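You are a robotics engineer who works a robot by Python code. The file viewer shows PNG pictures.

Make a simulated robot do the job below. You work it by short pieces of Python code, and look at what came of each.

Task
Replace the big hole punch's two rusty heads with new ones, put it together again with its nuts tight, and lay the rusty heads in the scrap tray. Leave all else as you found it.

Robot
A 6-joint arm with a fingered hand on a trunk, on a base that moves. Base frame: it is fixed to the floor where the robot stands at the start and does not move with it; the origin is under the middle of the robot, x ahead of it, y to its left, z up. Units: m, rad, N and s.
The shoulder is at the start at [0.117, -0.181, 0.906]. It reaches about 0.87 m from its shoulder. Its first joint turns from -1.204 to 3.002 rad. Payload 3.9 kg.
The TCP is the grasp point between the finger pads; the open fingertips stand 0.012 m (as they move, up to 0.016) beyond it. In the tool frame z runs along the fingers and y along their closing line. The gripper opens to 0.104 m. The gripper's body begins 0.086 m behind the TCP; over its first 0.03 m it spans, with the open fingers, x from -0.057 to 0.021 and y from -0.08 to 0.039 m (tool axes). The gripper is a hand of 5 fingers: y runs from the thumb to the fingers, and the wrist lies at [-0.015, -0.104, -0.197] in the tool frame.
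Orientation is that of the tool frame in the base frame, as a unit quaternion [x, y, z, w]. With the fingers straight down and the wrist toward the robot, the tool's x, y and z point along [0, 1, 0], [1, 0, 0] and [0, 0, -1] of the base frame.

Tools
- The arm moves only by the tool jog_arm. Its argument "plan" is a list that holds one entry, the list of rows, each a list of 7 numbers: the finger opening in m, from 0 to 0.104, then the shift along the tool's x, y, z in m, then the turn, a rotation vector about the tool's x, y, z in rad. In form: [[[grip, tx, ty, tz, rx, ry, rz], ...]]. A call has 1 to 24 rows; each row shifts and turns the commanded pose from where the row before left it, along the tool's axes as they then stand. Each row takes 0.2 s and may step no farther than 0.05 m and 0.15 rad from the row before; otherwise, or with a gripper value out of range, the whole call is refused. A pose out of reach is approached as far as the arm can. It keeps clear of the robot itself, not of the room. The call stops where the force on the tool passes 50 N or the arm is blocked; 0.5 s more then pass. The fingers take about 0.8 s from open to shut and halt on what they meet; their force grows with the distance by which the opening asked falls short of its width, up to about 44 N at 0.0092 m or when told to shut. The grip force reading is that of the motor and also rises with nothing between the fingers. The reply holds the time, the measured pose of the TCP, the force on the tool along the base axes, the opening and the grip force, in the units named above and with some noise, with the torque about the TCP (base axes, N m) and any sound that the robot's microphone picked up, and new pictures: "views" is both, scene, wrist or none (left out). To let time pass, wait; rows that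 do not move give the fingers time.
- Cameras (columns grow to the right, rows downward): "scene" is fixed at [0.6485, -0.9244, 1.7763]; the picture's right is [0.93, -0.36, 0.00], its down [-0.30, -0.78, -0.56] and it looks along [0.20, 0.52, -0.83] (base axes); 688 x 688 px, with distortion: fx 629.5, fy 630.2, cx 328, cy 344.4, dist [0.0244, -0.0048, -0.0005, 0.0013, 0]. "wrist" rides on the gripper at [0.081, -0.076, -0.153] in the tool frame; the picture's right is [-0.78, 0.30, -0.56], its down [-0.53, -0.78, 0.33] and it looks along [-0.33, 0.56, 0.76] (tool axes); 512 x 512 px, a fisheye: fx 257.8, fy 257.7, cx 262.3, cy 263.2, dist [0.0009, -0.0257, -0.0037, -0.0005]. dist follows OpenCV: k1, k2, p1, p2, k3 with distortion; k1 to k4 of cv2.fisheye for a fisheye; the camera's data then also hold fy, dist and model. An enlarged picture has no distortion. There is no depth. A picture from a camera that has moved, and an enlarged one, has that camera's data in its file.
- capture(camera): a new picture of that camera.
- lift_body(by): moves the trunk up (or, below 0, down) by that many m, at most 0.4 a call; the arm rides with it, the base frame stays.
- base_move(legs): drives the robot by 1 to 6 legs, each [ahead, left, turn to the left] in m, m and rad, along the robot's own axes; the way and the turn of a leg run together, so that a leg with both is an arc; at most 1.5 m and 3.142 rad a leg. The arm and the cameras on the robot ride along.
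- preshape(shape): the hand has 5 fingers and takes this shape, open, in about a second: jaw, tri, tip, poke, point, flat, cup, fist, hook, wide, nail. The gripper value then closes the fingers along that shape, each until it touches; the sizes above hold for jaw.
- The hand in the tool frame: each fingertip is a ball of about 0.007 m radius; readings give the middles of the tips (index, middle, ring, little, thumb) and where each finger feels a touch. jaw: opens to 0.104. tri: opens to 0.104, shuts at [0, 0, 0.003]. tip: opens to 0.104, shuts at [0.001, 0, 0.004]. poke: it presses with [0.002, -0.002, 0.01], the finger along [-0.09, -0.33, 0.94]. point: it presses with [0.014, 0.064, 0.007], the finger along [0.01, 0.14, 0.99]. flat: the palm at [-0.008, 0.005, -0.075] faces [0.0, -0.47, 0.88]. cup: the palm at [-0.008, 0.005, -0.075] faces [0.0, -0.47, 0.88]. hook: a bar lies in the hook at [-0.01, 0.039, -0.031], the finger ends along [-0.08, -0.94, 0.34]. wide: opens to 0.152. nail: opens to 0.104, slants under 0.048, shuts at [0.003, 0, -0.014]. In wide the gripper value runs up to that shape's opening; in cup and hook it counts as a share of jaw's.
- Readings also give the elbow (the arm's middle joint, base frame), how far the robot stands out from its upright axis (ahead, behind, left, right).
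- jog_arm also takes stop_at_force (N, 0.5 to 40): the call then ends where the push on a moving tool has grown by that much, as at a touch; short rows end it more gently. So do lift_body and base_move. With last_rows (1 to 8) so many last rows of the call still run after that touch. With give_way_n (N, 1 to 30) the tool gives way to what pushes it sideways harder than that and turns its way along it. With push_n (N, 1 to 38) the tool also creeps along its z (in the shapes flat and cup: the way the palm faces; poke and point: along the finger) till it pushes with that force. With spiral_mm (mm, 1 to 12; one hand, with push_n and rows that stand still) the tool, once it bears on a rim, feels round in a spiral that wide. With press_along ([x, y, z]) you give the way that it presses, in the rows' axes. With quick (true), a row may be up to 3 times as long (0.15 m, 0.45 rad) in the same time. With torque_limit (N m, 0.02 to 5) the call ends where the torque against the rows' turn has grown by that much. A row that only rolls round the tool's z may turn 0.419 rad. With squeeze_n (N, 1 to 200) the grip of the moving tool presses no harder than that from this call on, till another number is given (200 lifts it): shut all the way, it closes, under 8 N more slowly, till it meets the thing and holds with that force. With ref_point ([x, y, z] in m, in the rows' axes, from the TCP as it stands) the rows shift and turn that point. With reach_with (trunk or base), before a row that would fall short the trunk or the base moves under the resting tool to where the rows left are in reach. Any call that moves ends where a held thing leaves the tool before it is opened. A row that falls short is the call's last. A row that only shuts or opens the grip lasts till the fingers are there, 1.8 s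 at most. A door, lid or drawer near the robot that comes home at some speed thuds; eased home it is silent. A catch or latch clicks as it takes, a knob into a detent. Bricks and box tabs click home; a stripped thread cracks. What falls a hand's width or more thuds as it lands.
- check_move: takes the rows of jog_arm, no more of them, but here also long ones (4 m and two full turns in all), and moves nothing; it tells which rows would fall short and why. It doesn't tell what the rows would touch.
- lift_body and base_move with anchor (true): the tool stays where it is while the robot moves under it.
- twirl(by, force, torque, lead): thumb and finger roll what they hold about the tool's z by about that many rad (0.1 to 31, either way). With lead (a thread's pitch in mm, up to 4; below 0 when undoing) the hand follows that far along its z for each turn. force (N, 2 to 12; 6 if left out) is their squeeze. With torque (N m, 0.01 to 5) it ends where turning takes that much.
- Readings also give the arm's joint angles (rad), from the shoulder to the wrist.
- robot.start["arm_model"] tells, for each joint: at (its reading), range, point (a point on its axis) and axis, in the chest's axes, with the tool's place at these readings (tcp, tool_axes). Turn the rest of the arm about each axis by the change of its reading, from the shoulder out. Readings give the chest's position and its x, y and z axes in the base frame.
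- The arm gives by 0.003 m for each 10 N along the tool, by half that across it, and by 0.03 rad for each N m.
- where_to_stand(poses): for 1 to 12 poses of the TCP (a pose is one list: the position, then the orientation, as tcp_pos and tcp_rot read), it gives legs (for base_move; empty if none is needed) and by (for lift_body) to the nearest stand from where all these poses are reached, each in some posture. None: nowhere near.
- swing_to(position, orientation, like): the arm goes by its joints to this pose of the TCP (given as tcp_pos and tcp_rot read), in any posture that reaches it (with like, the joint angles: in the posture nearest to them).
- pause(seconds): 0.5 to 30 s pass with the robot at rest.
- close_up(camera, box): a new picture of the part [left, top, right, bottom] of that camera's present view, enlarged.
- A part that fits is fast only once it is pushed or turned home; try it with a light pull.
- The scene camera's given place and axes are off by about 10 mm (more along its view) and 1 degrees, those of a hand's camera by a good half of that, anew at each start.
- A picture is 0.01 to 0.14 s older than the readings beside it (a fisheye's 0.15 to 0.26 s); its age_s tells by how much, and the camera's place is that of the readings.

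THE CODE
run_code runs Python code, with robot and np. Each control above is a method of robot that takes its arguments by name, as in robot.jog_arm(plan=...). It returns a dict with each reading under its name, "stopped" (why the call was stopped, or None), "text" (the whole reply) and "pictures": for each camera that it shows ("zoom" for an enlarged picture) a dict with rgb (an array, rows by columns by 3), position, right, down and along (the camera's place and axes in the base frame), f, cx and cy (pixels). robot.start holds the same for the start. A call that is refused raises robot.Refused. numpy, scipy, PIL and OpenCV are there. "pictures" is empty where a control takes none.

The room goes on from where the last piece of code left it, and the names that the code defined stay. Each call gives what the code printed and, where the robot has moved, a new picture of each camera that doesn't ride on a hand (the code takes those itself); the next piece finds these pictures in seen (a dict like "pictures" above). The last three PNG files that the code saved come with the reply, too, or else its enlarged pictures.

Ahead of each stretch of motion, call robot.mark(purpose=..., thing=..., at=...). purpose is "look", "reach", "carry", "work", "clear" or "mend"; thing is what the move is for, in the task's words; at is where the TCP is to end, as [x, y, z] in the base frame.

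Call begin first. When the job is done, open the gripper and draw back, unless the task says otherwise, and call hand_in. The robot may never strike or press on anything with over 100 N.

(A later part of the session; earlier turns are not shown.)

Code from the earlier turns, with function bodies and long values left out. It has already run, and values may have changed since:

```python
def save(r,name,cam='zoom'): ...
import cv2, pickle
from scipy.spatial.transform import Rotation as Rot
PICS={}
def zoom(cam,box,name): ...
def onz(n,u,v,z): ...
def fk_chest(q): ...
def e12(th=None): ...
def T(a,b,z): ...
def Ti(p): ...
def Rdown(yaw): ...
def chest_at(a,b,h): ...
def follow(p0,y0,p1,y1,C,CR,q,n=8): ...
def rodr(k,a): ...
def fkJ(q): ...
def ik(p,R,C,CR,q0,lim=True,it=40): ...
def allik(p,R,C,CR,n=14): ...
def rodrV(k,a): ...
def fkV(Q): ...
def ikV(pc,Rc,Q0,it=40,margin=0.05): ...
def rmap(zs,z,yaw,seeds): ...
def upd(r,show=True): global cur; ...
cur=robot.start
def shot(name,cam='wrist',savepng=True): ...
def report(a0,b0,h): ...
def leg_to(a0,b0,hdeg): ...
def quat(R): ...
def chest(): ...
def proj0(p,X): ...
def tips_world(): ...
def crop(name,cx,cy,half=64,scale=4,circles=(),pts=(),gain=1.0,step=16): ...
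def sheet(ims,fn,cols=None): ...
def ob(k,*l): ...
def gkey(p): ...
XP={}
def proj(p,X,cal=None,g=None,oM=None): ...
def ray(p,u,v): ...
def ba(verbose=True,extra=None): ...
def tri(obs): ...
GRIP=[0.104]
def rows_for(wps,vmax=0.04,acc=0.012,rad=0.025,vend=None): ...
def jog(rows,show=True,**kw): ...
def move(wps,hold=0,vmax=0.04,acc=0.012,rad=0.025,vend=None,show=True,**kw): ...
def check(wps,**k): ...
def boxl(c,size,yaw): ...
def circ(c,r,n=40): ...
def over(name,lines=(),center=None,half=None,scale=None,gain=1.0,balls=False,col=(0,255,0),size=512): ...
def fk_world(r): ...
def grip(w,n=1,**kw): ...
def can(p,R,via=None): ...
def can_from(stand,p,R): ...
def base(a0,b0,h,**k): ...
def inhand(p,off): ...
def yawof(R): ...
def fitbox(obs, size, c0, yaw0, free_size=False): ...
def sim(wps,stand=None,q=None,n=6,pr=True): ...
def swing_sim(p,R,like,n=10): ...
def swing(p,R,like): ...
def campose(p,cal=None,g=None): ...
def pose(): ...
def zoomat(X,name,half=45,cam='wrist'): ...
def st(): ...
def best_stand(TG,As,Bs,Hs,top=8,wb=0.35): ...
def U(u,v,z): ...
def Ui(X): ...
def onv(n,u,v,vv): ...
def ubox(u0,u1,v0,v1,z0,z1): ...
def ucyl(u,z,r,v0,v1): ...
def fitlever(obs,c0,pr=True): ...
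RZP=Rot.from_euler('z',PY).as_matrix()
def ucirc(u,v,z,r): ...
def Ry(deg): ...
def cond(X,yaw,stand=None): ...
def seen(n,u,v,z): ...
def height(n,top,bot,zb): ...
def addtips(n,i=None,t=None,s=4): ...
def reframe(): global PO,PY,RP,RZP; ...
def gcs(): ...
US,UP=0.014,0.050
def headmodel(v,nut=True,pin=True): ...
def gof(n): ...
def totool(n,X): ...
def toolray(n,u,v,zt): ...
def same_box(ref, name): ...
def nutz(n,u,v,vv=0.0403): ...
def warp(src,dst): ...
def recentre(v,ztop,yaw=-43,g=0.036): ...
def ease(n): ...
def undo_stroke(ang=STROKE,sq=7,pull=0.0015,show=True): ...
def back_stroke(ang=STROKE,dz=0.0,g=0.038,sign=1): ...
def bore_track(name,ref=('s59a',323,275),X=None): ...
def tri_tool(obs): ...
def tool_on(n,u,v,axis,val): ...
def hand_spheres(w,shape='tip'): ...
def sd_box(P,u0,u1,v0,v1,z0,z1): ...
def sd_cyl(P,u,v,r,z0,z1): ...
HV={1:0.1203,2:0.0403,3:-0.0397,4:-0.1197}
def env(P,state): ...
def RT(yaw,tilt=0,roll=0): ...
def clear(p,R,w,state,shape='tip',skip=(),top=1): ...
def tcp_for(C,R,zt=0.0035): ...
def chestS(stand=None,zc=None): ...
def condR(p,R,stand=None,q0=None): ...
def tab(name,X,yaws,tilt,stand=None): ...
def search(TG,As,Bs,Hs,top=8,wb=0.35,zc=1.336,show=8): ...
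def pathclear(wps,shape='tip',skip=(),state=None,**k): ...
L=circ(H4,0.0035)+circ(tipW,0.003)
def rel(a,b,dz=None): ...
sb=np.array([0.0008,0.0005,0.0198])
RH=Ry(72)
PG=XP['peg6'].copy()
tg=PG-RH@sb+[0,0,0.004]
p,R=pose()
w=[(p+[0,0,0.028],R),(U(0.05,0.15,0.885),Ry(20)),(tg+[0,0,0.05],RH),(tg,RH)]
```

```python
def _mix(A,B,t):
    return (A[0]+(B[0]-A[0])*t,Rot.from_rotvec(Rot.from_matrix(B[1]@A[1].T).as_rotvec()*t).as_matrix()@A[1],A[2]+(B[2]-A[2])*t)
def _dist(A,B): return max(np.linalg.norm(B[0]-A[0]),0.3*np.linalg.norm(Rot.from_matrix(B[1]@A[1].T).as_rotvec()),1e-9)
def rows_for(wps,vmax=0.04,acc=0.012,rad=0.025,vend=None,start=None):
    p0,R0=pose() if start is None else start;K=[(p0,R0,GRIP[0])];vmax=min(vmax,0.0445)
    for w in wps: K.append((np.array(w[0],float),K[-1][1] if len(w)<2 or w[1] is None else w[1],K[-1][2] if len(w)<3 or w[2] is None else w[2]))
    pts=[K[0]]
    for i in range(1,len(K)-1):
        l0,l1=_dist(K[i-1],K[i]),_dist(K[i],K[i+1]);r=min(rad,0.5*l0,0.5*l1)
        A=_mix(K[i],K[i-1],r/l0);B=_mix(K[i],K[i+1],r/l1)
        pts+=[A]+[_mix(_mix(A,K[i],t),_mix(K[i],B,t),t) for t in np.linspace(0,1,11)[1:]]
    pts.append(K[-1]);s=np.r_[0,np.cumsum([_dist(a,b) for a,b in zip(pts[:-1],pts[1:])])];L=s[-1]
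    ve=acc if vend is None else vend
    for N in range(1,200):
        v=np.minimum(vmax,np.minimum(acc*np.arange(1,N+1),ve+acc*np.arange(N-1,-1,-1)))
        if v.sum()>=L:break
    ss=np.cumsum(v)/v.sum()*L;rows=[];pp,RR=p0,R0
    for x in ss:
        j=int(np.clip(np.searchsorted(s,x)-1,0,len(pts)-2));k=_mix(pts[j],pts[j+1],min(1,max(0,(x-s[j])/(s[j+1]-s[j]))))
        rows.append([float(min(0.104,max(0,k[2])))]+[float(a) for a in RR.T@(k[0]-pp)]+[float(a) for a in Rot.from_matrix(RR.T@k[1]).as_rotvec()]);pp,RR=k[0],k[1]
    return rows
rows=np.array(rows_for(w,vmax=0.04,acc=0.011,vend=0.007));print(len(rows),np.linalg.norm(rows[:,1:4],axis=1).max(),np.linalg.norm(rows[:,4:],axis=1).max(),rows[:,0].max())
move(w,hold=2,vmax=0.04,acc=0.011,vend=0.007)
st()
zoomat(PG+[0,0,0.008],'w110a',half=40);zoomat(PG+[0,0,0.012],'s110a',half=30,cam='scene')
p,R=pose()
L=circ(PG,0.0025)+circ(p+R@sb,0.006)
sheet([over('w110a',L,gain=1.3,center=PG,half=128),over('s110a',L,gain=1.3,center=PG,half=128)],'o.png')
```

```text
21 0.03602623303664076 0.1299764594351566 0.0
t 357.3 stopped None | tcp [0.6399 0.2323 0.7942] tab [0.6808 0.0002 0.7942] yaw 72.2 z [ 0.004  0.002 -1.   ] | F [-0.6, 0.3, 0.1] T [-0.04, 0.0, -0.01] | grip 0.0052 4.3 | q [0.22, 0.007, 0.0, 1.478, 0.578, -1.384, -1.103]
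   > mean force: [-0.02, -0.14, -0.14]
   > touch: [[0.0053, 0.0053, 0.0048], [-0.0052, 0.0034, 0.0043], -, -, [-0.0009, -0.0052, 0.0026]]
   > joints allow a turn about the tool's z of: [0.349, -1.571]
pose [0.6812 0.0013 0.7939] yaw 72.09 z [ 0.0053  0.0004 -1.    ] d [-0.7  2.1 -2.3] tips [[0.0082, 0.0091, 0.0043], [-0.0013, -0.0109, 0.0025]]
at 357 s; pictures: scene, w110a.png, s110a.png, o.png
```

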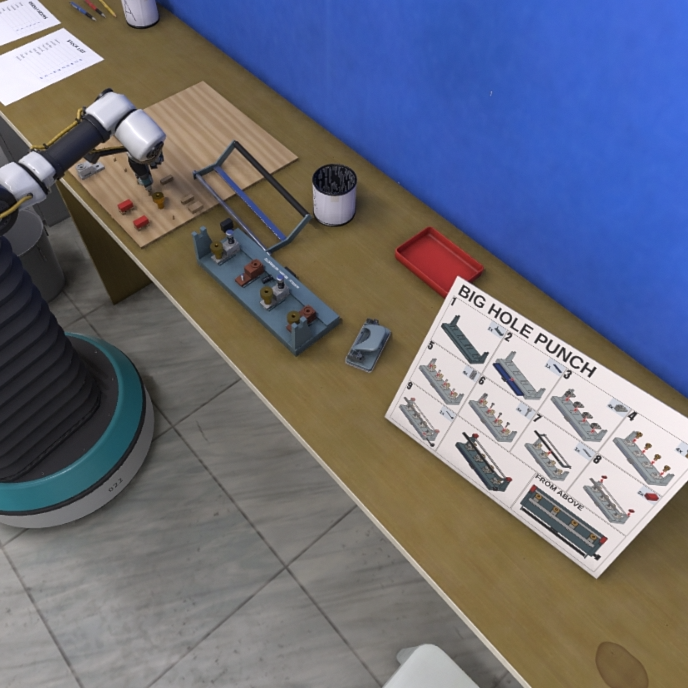

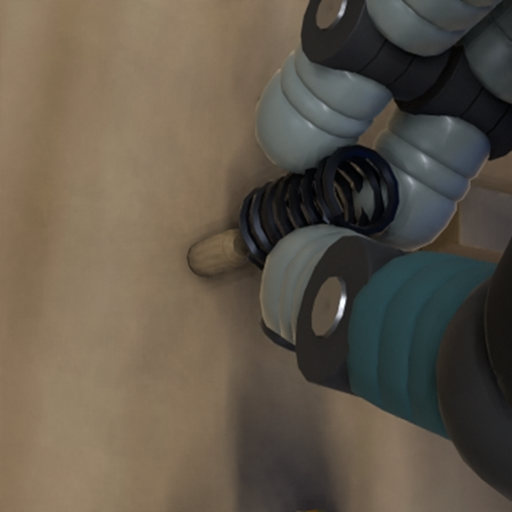

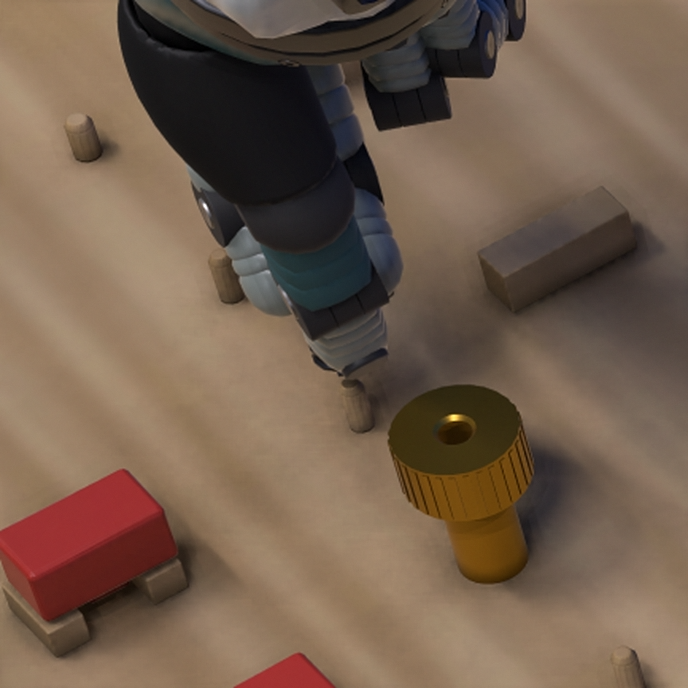

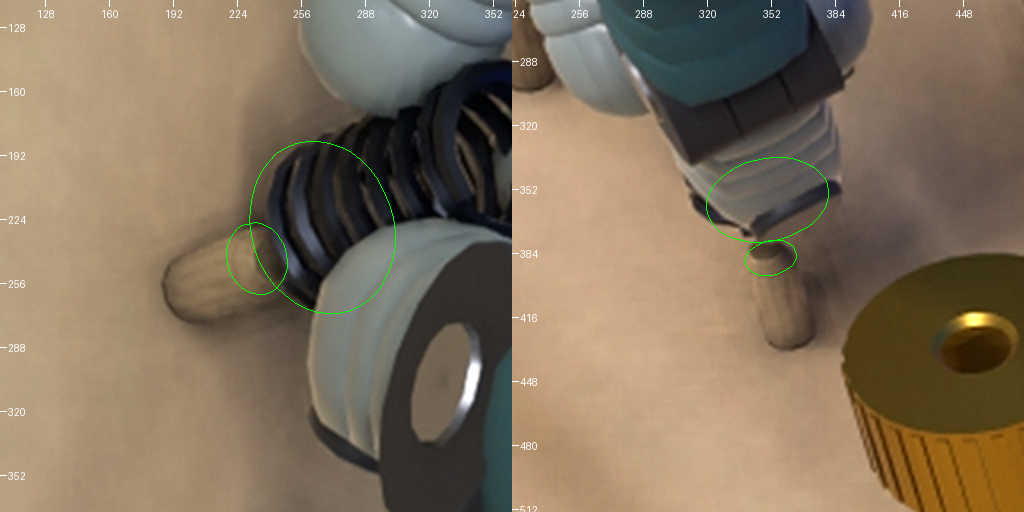

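```python
d=rel([('w110a',236,244),('s110a',352,387)],[('w110a',275,228),('s110a',343,355)],0.006)
print(toolray('w110a',361,190,-0.0027),toolray('w110a',275,228,0.0198))
sheet([crop('w110a',290,220,100,3,gain=2.0),crop('s110a',345,365,60,5,gain=2.0)],'o.png')
```

```text
stereo [0.6787 0.0004 0.769 ] [0.6795 0.0011 0.7769] diff mm [0.8 0.7 7.9] [0.0002, 0.0002] [0.0006, 0.0006]
   w110a [2.5 1.5 6. ]
   s110a [1.1 2.4 6. ]
[ 0.0011  0.0008 -0.0027] [-0.0003  0.0011  0.0198]
at 357 s; pictures: o.png
```

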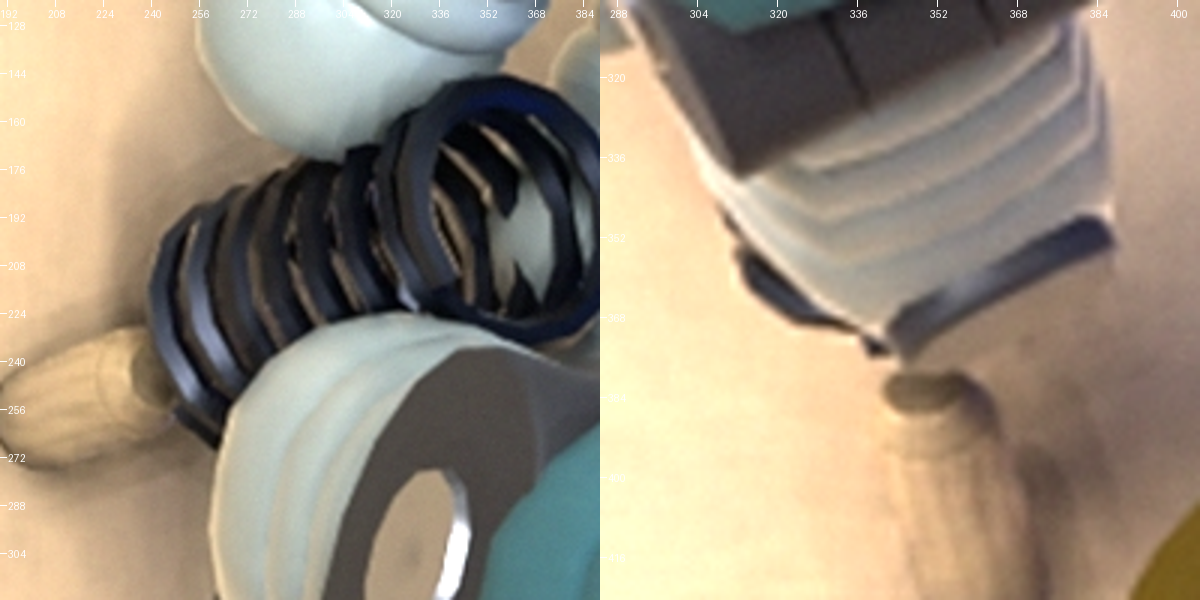

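```python
p,R=pose()
q=p+T(-0.0008,-0.0007,0)
r=move([(q+[0,0,-0.004],R),(q+[0,0,-0.0183],R)],vmax=0.005,acc=0.002,rad=0.002,stop_at_force=2.2)
st()
zoomat(PG+[0,0,0.0],'w111a',half=40)
p,R=pose()
over('w111a',circ(np.r_[PG[:2],0.758],0.006),gain=1.5).save('o.png')
```

```text
t 359.2 stopped stopped in row 6: the force on the tool changed by as much as was asked; the commanded pose now lies on the row's line, as far along as the tool got | tcp [0.6397 0.231  0.7786] tab [ 0.6801 -0.001   0.7786] yaw 72.2 z [ 0.004  0.002 -1.   ] | F [-0.1, -0.1, 0.7] T [-0.04, 0.03, 0.0] | grip 0.0037 4.1 | q [0.222, 0.012, 0.0, 1.422, 0.588, -1.34, -1.133]
   > touch: [[0.0048, 0.0048, 0.0038], [-0.0047, 0.0029, 0.0032], -, -, [-0.001, -0.005, 0.0036]]
   > joints allow a turn about the tool's z of: [0.349, -1.222]
   > stopped in row 6: the force on the tool changed by as much as was asked; the commanded pose now lies on the row's line, as far along as the tool got
pose [ 0.6806 -0.0004  0.7784] yaw 72.14 z [ 0.0053  0.0011 -1.    ] d [-0.8  0.8 -1.7] tips [[0.0082, 0.0091, 0.0043], [0.0011, -0.011, 0.0027]]
at 359 s; pictures: scene, w111a.png, o.png
```

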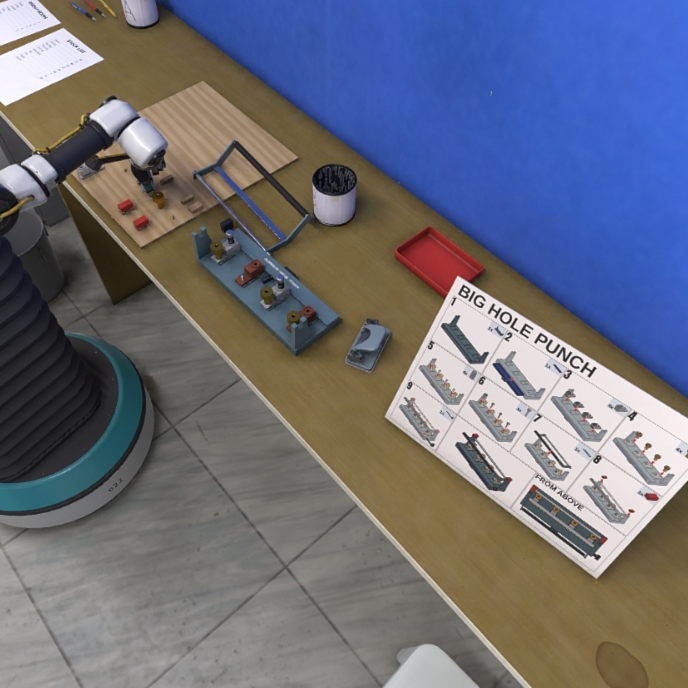

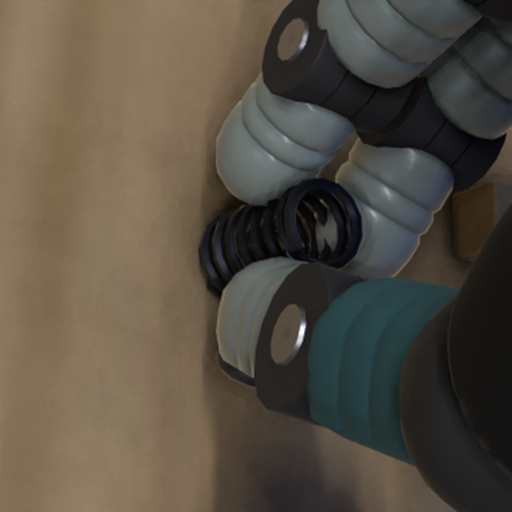

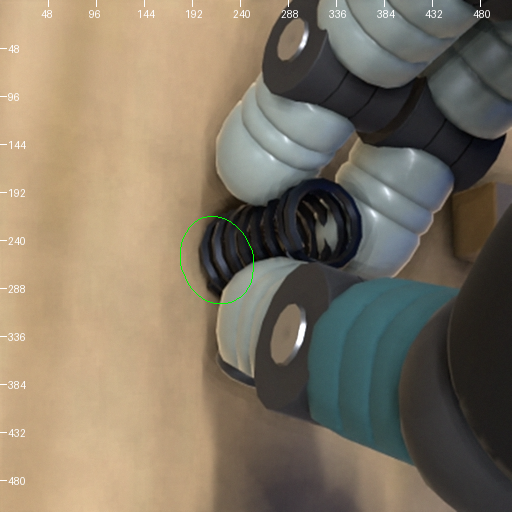

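```python
jog([[0.0,0,0,0.002,0,0,0],[0.0,0,0,0,0,0,0]],show=False)
SPRPEG6=pose()
robot.mark(purpose='clear',thing='spring of the second rusty head',at=[float(x) for x in SPRPEG6[0]+[0,0,0.05]])
grip(0.02)
zoomat(PG+[0,0,0.0],'w112a',half=40)
STATE={2:'h',4:'hn'}
PCT=np.array([0,0.001,0.0035])
def nutpose(k,yaw,tilt,zc):
    R=RT(yaw,tilt);return U(US,HV[k],zc)-R@PCT,R
pN,RN=nutpose(4,-45,30,0.8103)
p,R=pose()
w=[(p+[0,0,0.06],R),(U(0.04,0.16,0.888),RT(20,10)),(pN+[0,0,0.068],RN)]
print(sim(w)[1],pathclear(w,'tri'));check(w)
print(clear(pN+[0,0,0.068],RN,0.104,STATE))
```

```text
t 361.4 stopped None | tcp [0.6404 0.2314 0.776 ] tab [ 0.6809 -0.0009  0.776 ] yaw 72.2 z [ 0.004  0.002 -1.   ] | F [-0.3, 0.2, 0.2] T [0.01, -0.02, -0.02] | grip 0.0197 0.0 | q [0.223, 0.01, 0.0, 1.414, 0.586, -1.333, -1.136]
   > mean force: [0.06, -0.19, 0.85]
   > joints allow a turn about the tool's z of: [0.349, -1.222]
[0.681 0.001 0.836] [ 0.22  0.01  1.6   0.58 -1.49 -1.03] minsv 0.101 body 0.10
[ 0.707 -0.233  0.888] [-0.04  0.49  1.85  0.37 -1.12 -0.08] minsv 0.085 body 0.16
[ 0.692 -0.512  0.881] [ 0.28  0.61  1.07 -0.22 -1.26  0.69] minsv 0.075 body 0.51
0.07470676179639081 (20, (20.0, 'table', 'index'))
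20 every row is in reach
fingertips at the last pose, as now bent (base frame): [[0.841, -0.249, 0.873], [0.835, -0.263, 0.882], [0.822, -0.238, 0.943], [0.816, -0.242, 0.953], [0.806, -0.24, 0.878]]
(42.2, 'upR', 'index')
at 361 s; pictures: scene, w112a.png
```

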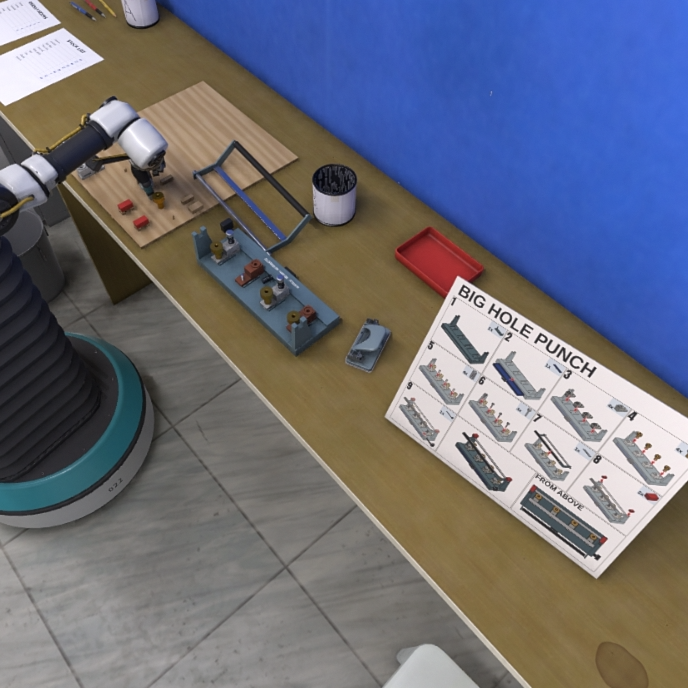

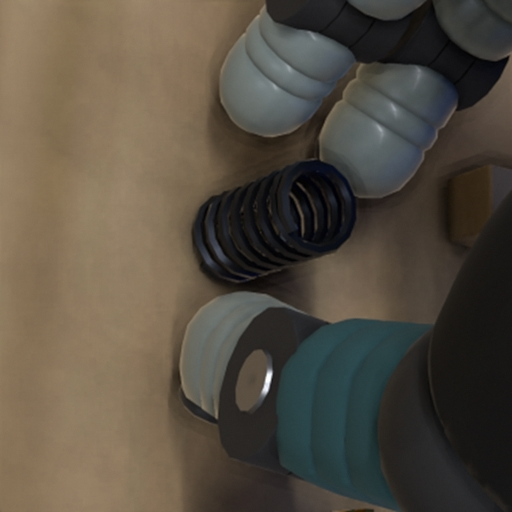

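```python
robot.mark(purpose='reach',thing='nut of the second rusty head',at=[float(x) for x in pN])
w=[(p+[0,0,0.06],R),(U(0.04,0.16,0.888),RT(20,10)),(pN+[0,0,0.06],RN)]
move(w,vmax=0.044,acc=0.015)
upd(robot.preshape(shape='tip'));GRIP[0]=0.036
w=[(pN+[0,0,0.025],RN,0.036),(pN+[0,0,0.012],RN,0.036)]
print(pathclear(w,'tip',vmax=0.012,acc=0.004))
move(w,hold=2,vmax=0.012,acc=0.004)
st()
zoomat(U(US,HV[4],0.8158),'w113a',half=50);zoomat(U(US,HV[4],0.825),'s113a',half=30,cam='scene')
L=ucirc(US,HV[4],0.8158,0.013)+ucirc(US,HV[4],0.8158,0.004)
sheet([over('w113a',L,gain=1.3,balls=True),over('s113a',L,gain=1.3,balls=True,size=688)],'o.png')
```

```text
t 365.5 stopped None | tcp [ 0.8251 -0.2468  0.8724] tab [ 0.6915 -0.5134  0.8724] yaw -44.8 z [-0.211 -0.455 -0.865] | F [-0.6, -1.2, -0.1] T [0.03, 0.0, 0.01] | grip 0.0197 0.0 | q [0.274, 0.6, 0.0, 1.065, -0.234, -1.25, 0.703]
   > joints allow a turn about the tool's z of: [0.873, -1.396]
t 366.4 stopped None | tcp [ 0.825  -0.2469  0.8725] tab [ 0.6913 -0.5134  0.8725] yaw -44.8 z [-0.212 -0.454 -0.865] | F [0.0, 0.3, 0.2] T [-0.02, 0.0, 0.03] | grip 0.1003 0.1 | q [0.274, 0.6, 0.0, 1.066, -0.236, -1.25, 0.703]
(6, (6.0, 'nut4', 'index'))
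t 368.4 stopped None | tcp [ 0.8244 -0.2456  0.8252] tab [ 0.6912 -0.512   0.8252] yaw -44.8 z [-0.213 -0.452 -0.866] | F [0.3, 0.9, 0.7] T [0.0, -0.01, 0.03] | grip 0.0375 0.1 | q [0.325, 0.539, 0.0, 0.859, -0.325, -1.096, 0.764]
   > mean force: [0.38, -0.35, -0.44]
   > joints allow a turn about the tool's z of: [0.524, -1.222]
pose [ 0.6907 -0.5119  0.8254] yaw -44.81 z [-0.3559 -0.355  -0.8645] d [-0.2 -1.2  0.4] tips [[0.0014, 0.025, 0.0041], [-0.0001, -0.0263, 0.0026]]
at 368 s; pictures: scene, w113a.png, s113a.png, o.png
```

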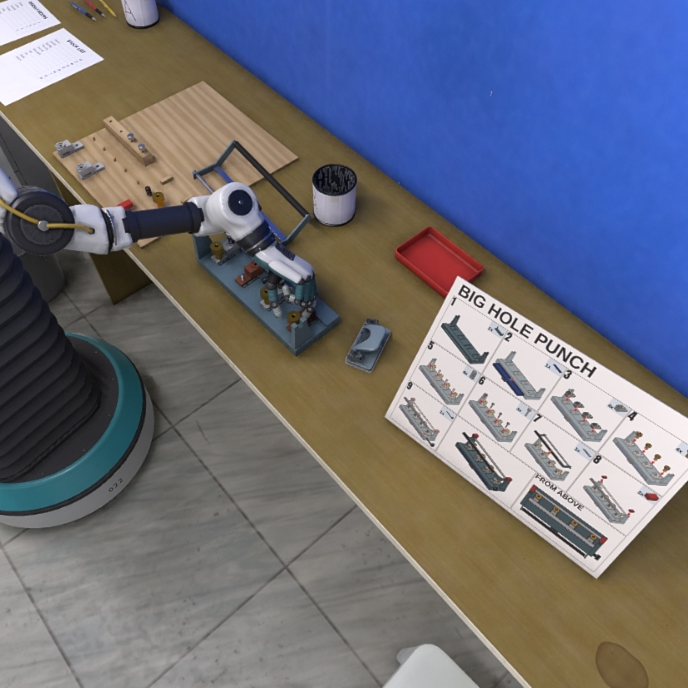

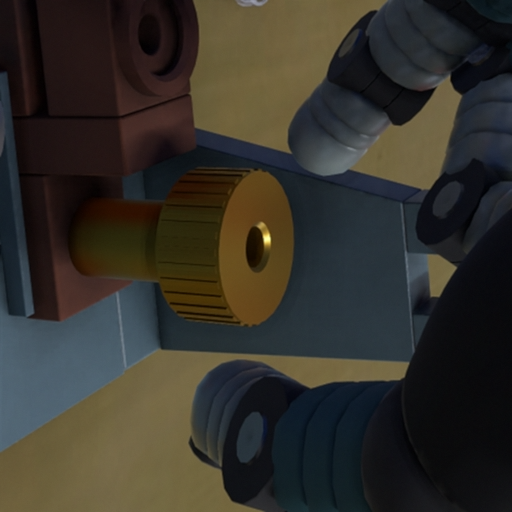

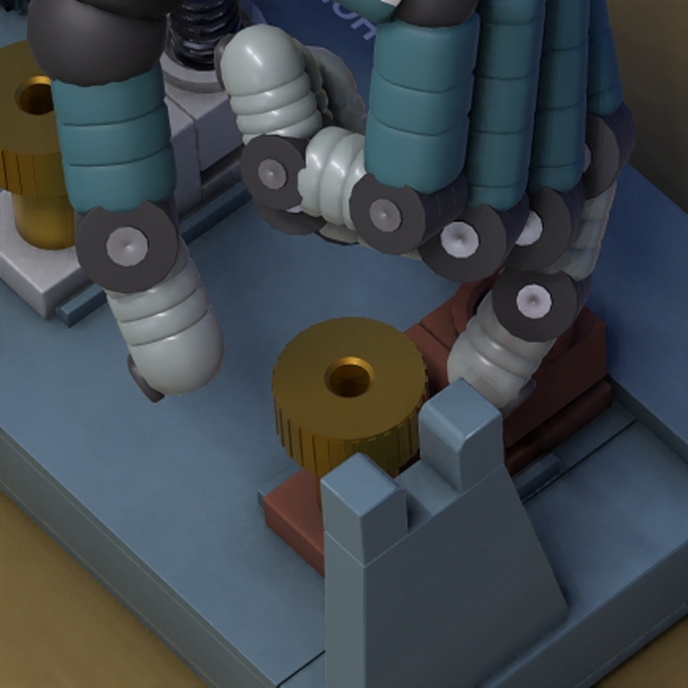

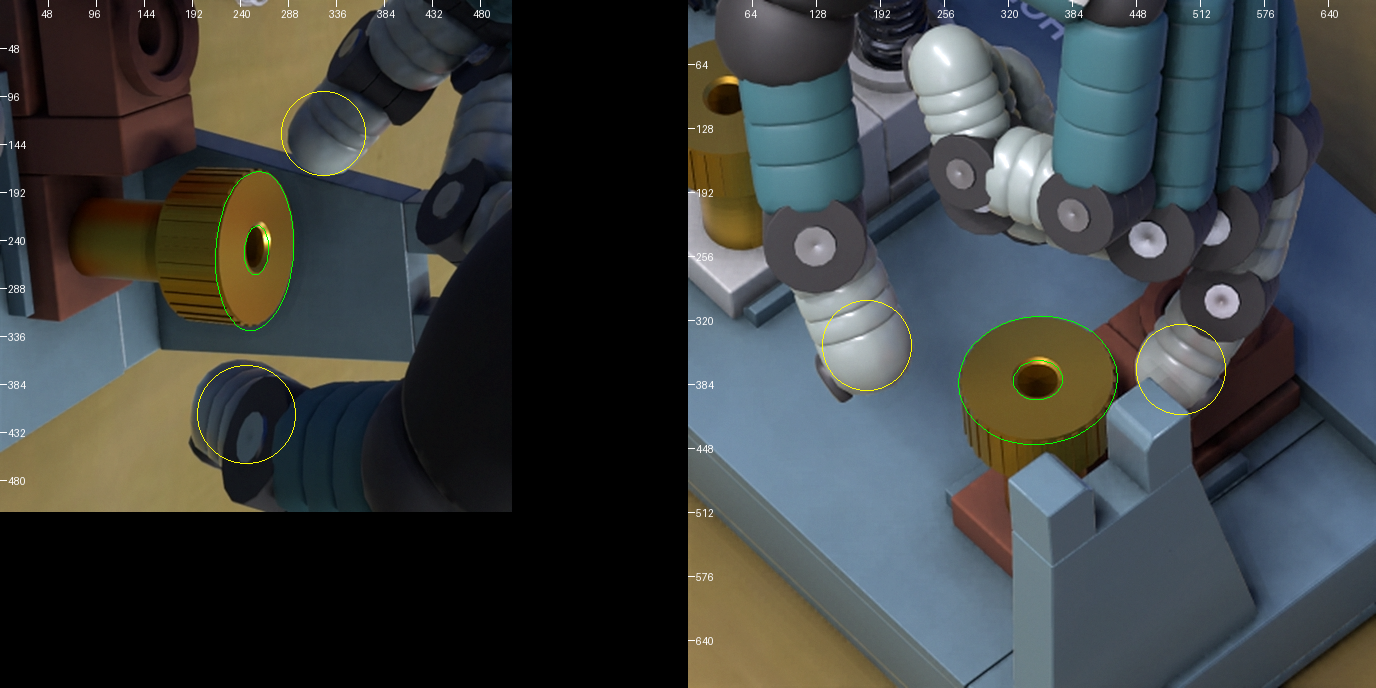

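```python
N,r0=tri([('w113a',258,247),('s113a',350,379)]);Th,r1=tri([('w113a',241,409),('s113a',179,349)]);Ix,r2=tri([('w113a',325,137),('s113a',492,367)])
p,R=pose()
print(Ui(N),Ui(Th),Ui(Ix),r0,r1,r2);mid=(Th+Ix)/2
print('mid-nut mm (punch)',((Ui(mid)-Ui(N))*1000).round(1),'mid in tool',R.T@(mid-p),' model C',Ui(p+R@PCT))
def turn_rows(R,ang,g,n=None,C=None,dz=0.0):
    """turn about the vertical through the pinch centre; ang>0 = anticlockwise from above"""
    C=PCT if C is None else C;ax=R.T@np.array([0,0,1.]);n=n or int(np.ceil(abs(ang)/0.148))+2
    while (abs(ang)*ease2(n)).max()>0.149:n+=1
    rows=[]
    for wgt in ease2(n):
        rv=ax*ang*wgt;t=C-Rot.from_rotvec(rv).apply(C)+ax*dz*wgt;rows.append([float(g)]+[float(x) for x in t]+[float(x) for x in rv])
    return rows
def ease2(n):
    w=np.minimum(1,np.minimum(np.arange(1,n+1),np.arange(n,0,-1))/2.0);return w/w.sum()
w=[nutpose(4,y,30,0.8103) for y in (-45,-25,0,20,40)]
sim(w);print(robot.check_move(plan=[[[0.036]+list(map(float,R.T@(pN-p)))+[0,0,0]]+turn_rows(R,np.radians(85),0.036)])['text'])
```

```text
[ 0.0142 -0.1198  0.816 ] [-0.0049 -0.1     0.8222] [ 0.0299 -0.1368  0.8216] [0.0002, 0.0002] [0.0003, 0.0003] [0.0004, 0.0004]
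mid-nut mm (punch) [-1.8  1.4  5.9] mid in tool [ 0.0007 -0.0007  0.0036]  model C [ 0.0132 -0.12    0.8223]
[ 0.692 -0.512  0.813] [ 0.37  0.52  0.74 -0.37 -1.02  0.79] minsv 0.056 body 0.67
[ 0.691 -0.511  0.813] [ 0.15  0.59  1.   -0.21 -0.86  0.55] minsv 0.061 body 0.65
[ 0.69  -0.512  0.813] [-0.04  0.7   1.15  0.09 -0.58  0.16] minsv 0.058 body 0.65
[ 0.689 -0.512  0.813] [-0.12  0.81  1.21  0.63 -0.41 -0.45] minsv 0.040 body 0.69
[ 0.689 -0.513  0.813] [-0.09  0.93  1.12  1.51 -0.5  -1.43] minsv 0.032 body 0.78
every row is in reach
fingertips at the last pose, as now bent (base frame): [[0.836, -0.226, 0.81], [0.806, -0.242, 0.859], [0.813, -0.25, 0.874], [0.818, -0.253, 0.885], [0.81, -0.27, 0.811]]
at 368 s; pictures: scene
```

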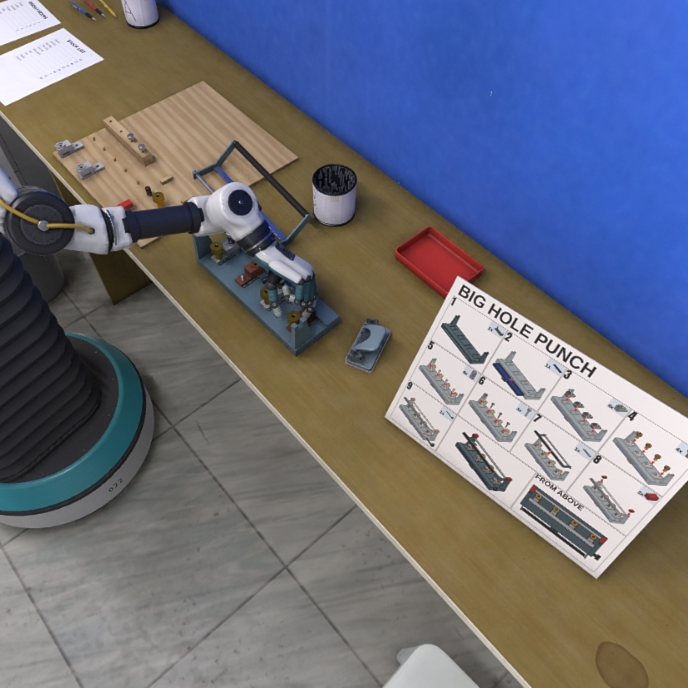

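```python
tgt=N.copy();tgt[2]=0.8105
Cnow=mid+R[:,1]*0.0015
d=R.T@(tgt-Cnow);print(d)
jog([[0.036]+[float(x) for x in d*k]+[0,0,0] for k in (0.3,0.4,0.3)]+[[0.036,0,0,0,0,0,0]],show=False)
robot.mark(purpose='work',thing='nut of the second rusty head',at=[float(x) for x in pN])
grip(0.0,squeeze_n=8);st()
zoomat(U(US,HV[4],0.8158),'w114a',half=50);zoomat(U(US,HV[4],0.825),'s114a',half=30,cam='scene')
p,R=pose()
r=jog(turn_rows(R,np.radians(60),0.0)+[[0.0,0,0,0,0,0,0]],stop_at_force=12);st()
zoomat(U(US,HV[4],0.8158),'w115a',half=50);zoomat(U(US,HV[4],0.825),'s115a',half=30,cam='scene')
sheet([over('s114a',L,gain=1.3,size=688),over('s115a',L,gain=1.3,size=688)],'o.png')
```

```text
[0.006  0.0008 0.0097]
t 371.9 stopped None | tcp [ 0.8247 -0.2461  0.8142] tab [ 0.6913 -0.5126  0.8142] yaw -45.4 z [-0.218 -0.453 -0.864] | F [-1.7, -1.5, -0.1] T [0.0, 0.01, 0.01] | grip 0.0229 7.7 | q [0.349, 0.525, 0.0, 0.796, -0.353, -1.061, 0.787]
   > mean force: [-0.39, -0.49, 0.11]
   > touch: [[0.001, 0.0146, 0.0022], -, -, -, [0.0002, -0.0102, 0.0021]]
   > joints allow a turn about the tool's z of: [0.524, -1.222]
pose [ 0.6905 -0.5121  0.8146] yaw -45.41 z [-0.3598 -0.3519 -0.8641] d [-0.4 -2.1  1.3] tips [[0.0001, 0.0191, 0.0035], [-0.0003, -0.0153, 0.0019]]
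t 374.9 stopped None | tcp [ 0.8227 -0.2462  0.816 ] tab [ 0.6894 -0.512   0.816 ] yaw 14.9 z [ 0.293 -0.411 -0.864] | F [-1.0, 0.4, 1.1] T [0.0, -0.04, -0.01] | grip 0.0237 3.8 | q [-0.14, 0.791, 0.0, 1.234, 0.41, -0.436, -0.188]
   > touch: [[0.0018, 0.014, 0.0043], -, -, -, [0.0004, -0.0088, 0.0022]]
   > joints allow a turn about the tool's z of: [0.0, -1.222]
pose [ 0.6892 -0.5119  0.8161] yaw 14.82 z [ 0.1329 -0.4868 -0.8634] d [ 0.1 -0.3  0.6] tips [[0.0007, 0.0197, 0.0045], [-0.0003, -0.0153, 0.0019]]
at 375 s; pictures: scene, w115a.png, s115a.png, o.png
```

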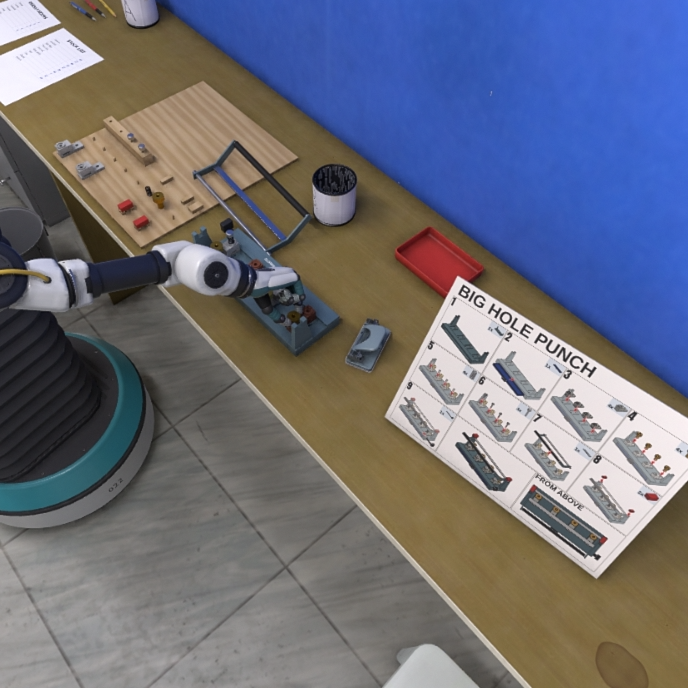

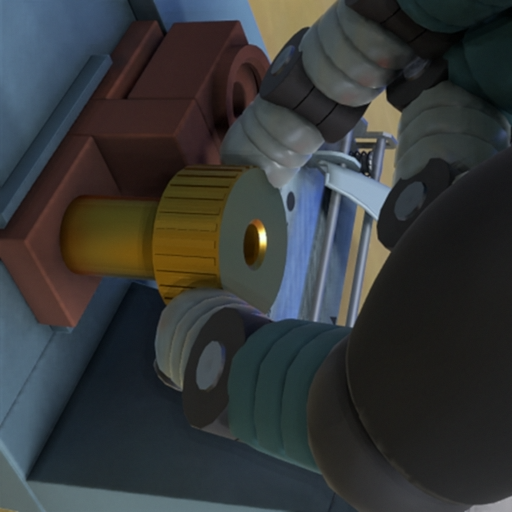

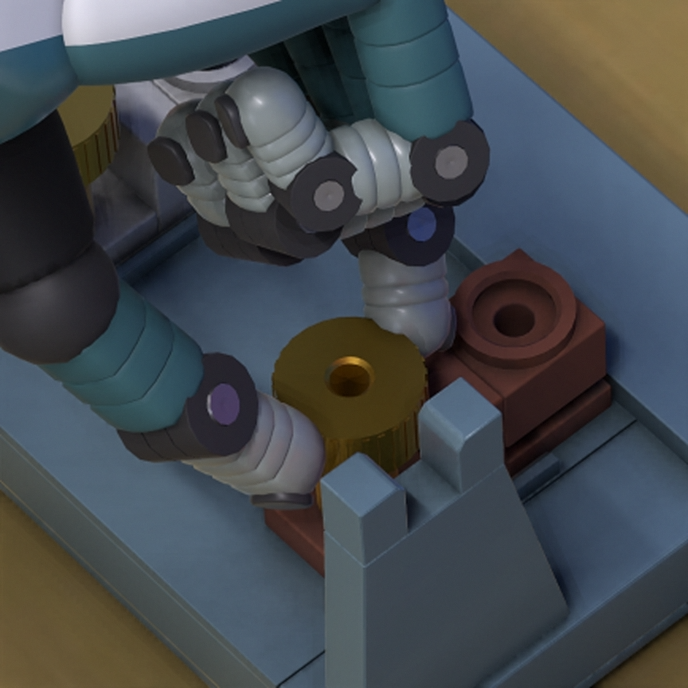

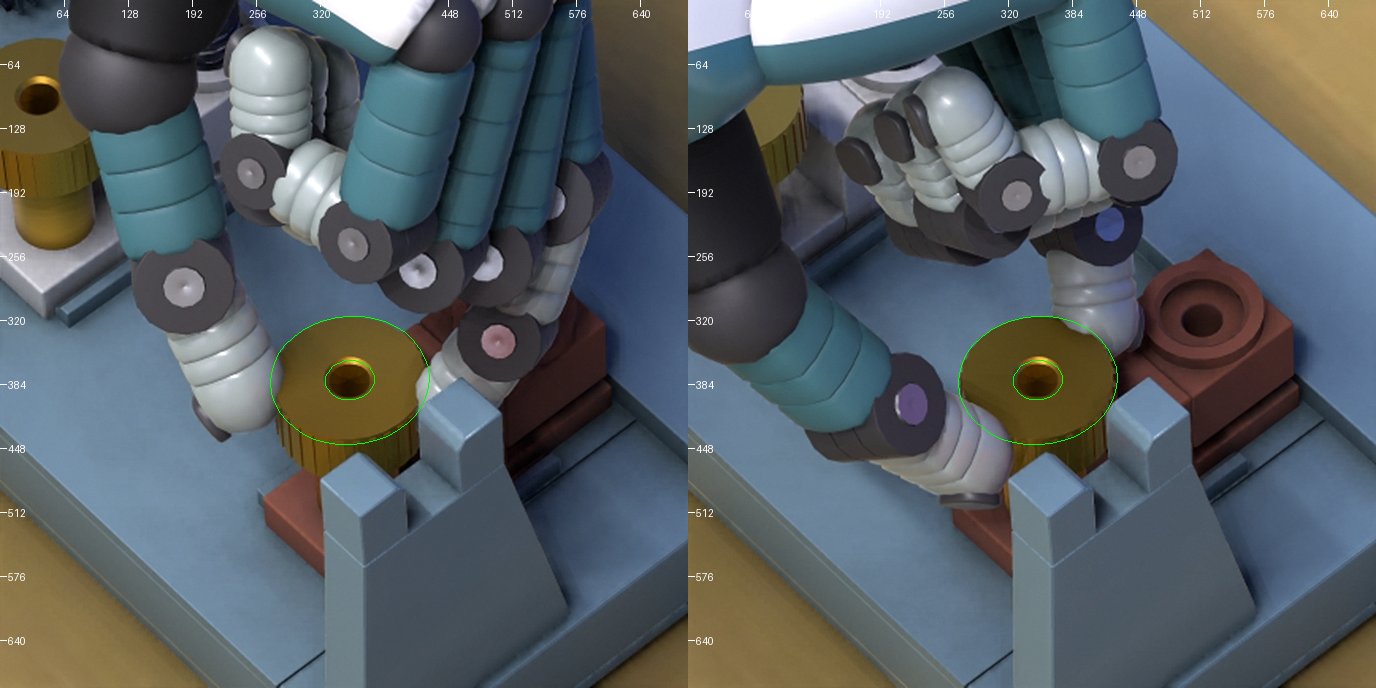

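```python
def shift(a,b,c,h=30,s=24):
    A=cv2.cvtColor(PICS[a]['rgb'],cv2.COLOR_RGB2GRAY).astype(np.float32);B=cv2.cvtColor(warp(b,a),cv2.COLOR_RGB2GRAY).astype(np.float32)
    u,v=int(c[0]),int(c[1]);M=cv2.matchTemplate(B[v-h-s:v+h+s,u-h-s:u+h+s],A[v-h:v+h,u-h:u+h],cv2.TM_CCOEFF_NORMED)
    j,i=np.unravel_index(M.argmax(),M.shape);i=np.clip(i,1,2*s-1);j=np.clip(j,1,2*s-1)
    f=lambda a,b,c:0.5*(a-c)/(a-2*b+c)
    return np.array([i-s+f(*M[j,i-1:i+2]),j-s+f(*M[j-1:j+2,i])]),float(M.max())
def rise(b,a='s113a',k=4,c=(350,378)):
    d,q=shift(a,b,c);X=U(US,HV[k],0.8158);e=(proj(a,X+[0,0,0.001])-proj(a,X))[0]
    return 'rise %.2f mm, side %.2f px, match %.2f'%(d@e/(e@e),(d[0]*e[1]-d[1]*e[0])/np.linalg.norm(e),q)
for n in ('s114a','s115a'): print(n,rise(n),shift('s113a',n,(540,400),25,6),shift('s113a',n,(360,480),25,6))
sheet([crop('w114a',200,240,100,3,gain=1.6),crop('w115a',200,240,100,3,gain=1.6)],'o.png')
```

```text
s114a rise 0.00 mm, side -0.01 px, match 0.99 (array([-6.4906, -4.0823]), 0.7362753748893738) (array([ 0.0529, -0.0456]), 0.997059166431427)
s115a rise 0.04 mm, side 0.11 px, match 0.93 (array([-5.8559,  2.5393]), 0.7718266844749451) (array([ 0.2801, -0.0681]), 0.9869672060012817)
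at 375 s; pictures: o.png
```

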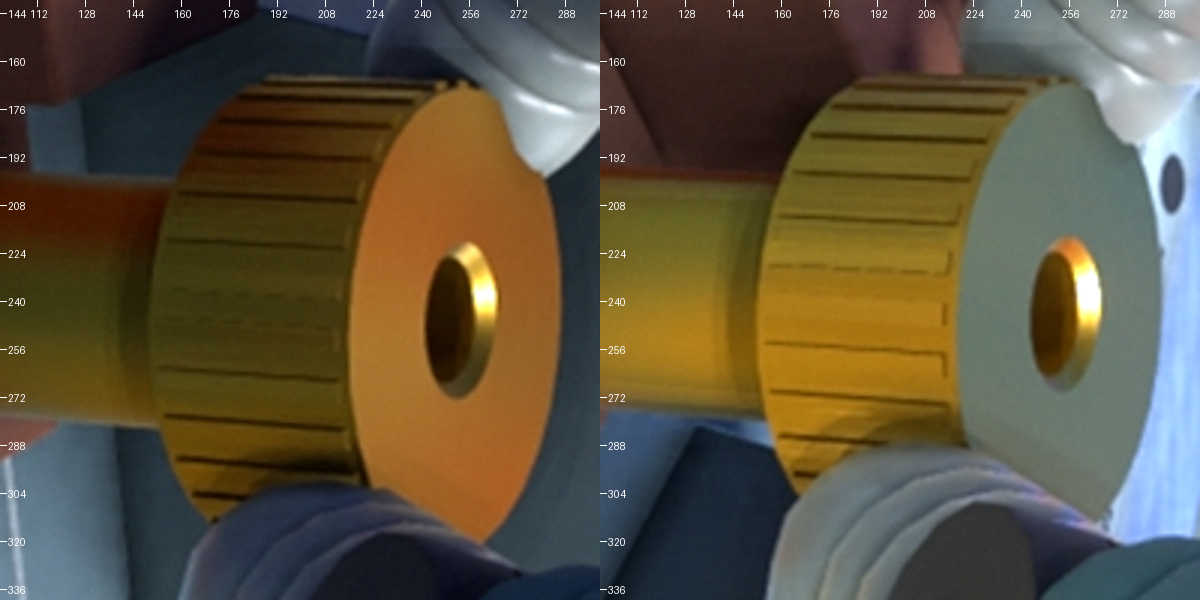

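```python
sheet([crop(n,352,410,88,4,gain=2.2) for n in ('s114a','s115a')],'o.png')
print(cur['text'])
```

```text
clock: 374.9
tcp_pos: [0.8227, -0.2462, 0.816]
tcp_rot: [0.448, 0.855, -0.118, 0.233]
force: [-1.0, 0.4, 1.1]
ft_torque: [0.0, -0.04, -0.01]
grip_width: 0.0237
grip_force: 3.8
shape: tip
fingertips: [[0.0007, 0.0197, 0.0045], [-0.0097, -0.0029, -0.055], [-0.025, -0.0046, -0.063], [-0.0357, -0.007, -0.0672], [-0.0003, -0.0153, 0.0019]]
touch: [[0.0018, 0.014, 0.0043], -, -, -, [0.0004, -0.0088, 0.0022]]
joint angles: [-0.14, 0.791, 0.0, 1.234, 0.41, -0.436, -0.188]
elbow: [0.3896, -0.2329, 1.1014]
joints allow a turn about the tool's z of: [0.0, -1.222]
trunk travel left (down, up): [-0.437, 0.021]
robot x, y, heading: [0.1744, 0.123, 0.521]
stands out: [0.418, 0.324, 0.292, 0.673]
chest position: [0.1515, 0.1037, 1.3347]
chest axes: [[0.8651, 0.5016, -0.0014], [-0.5016, 0.8651, 0.0039], [0.0032, -0.0027, 1.0]]
at 375 s; pictures: o.png
```

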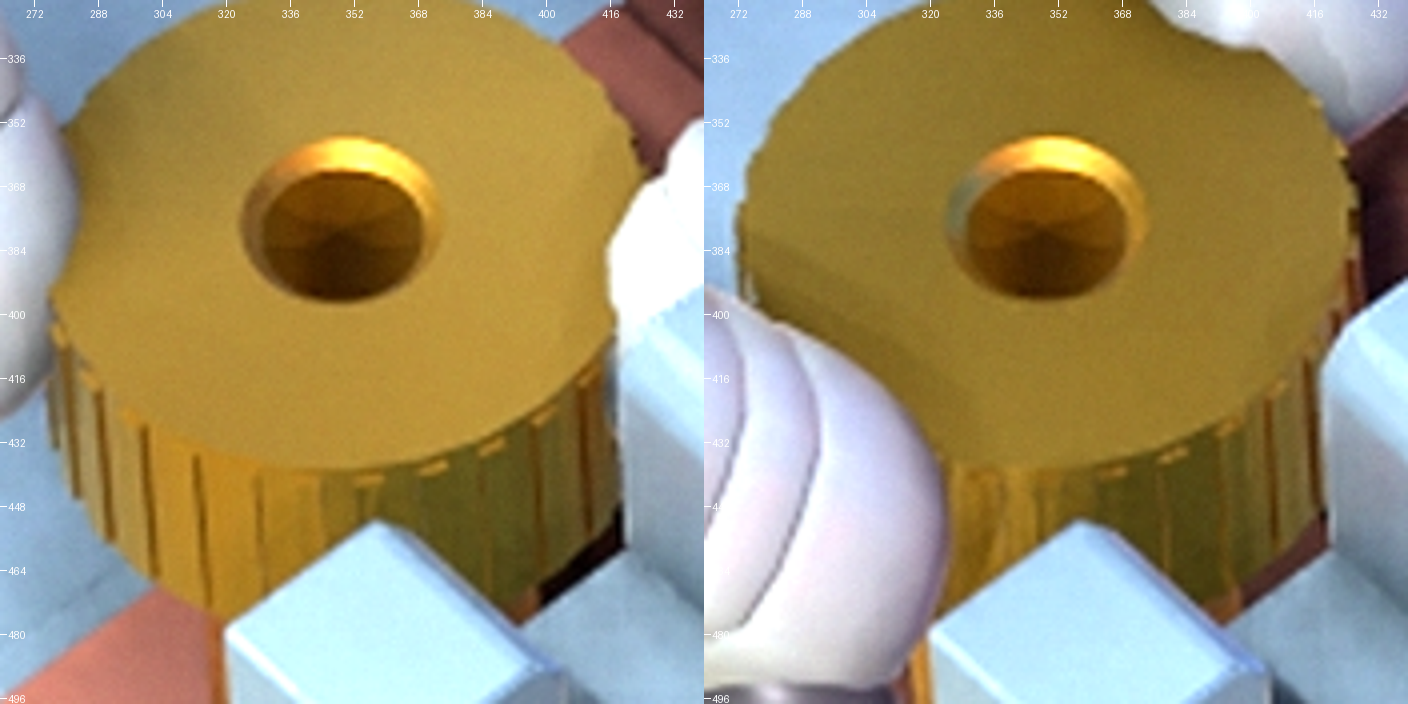

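```python
IT=np.array([0.0005,0.0255,0.004])
NC=U(US+0.0001,HV[4],0)
grip(0.036,show=False)
p,R=pose();RC=RT(-5,30);RAD=0.009
def on_circle(phi,z): return NC+RZP@np.array([RAD*np.cos(phi),RAD*np.sin(phi),0])+[0,0,z]
w=[(p+[0,0,0.0135],R),(on_circle(0,0.8255)-RC@IT,RC)]
print(pathclear(w,vmax=0.02,acc=0.008,rad=0.005))
move(w,hold=2,vmax=0.025,acc=0.008,rad=0.005,vend=0.006);st()
zoomat(U(US,HV[4],0.8158),'w116a',half=50);zoomat(U(US,HV[4],0.825),'s116a',half=30,cam='scene')
p,R=pose();print('index tip by readings',Ui(tips_world()[0]))
sheet([over('w116a',L,gain=1.3,balls=True),over('s116a',L,gain=1.3,balls=True,size=688)],'o.png')
```

```text
(8, (2.3, 'nut4', 'index'))
t 378.4 stopped None | tcp [ 0.8082 -0.2482  0.8286] tab [ 0.6751 -0.5089  0.8286] yaw -5.0 z [ 0.128 -0.483 -0.866] | F [1.4, -0.3, 0.0] T [0.0, 0.02, -0.06] | grip 0.0373 0.0 | q [-0.133, 0.742, 0.0, 1.297, 0.024, -0.695, 0.353]
   > mean force: [-0.08, -0.22, 0.08]
   > joints allow a turn about the tool's z of: [1.92, -1.396]
pose [ 0.6746 -0.5087  0.8289] yaw -4.93 z [-0.0437 -0.4991 -0.8654] d [-0.2 -0.6  1.4] tips [[-0.0004, 0.025, 0.0033], [-0.0001, -0.0249, 0.0023]]
index tip by readings [ 0.0224 -0.1194  0.8263]
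at 378 s; pictures: scene, w116a.png, s116a.png, o.png
```

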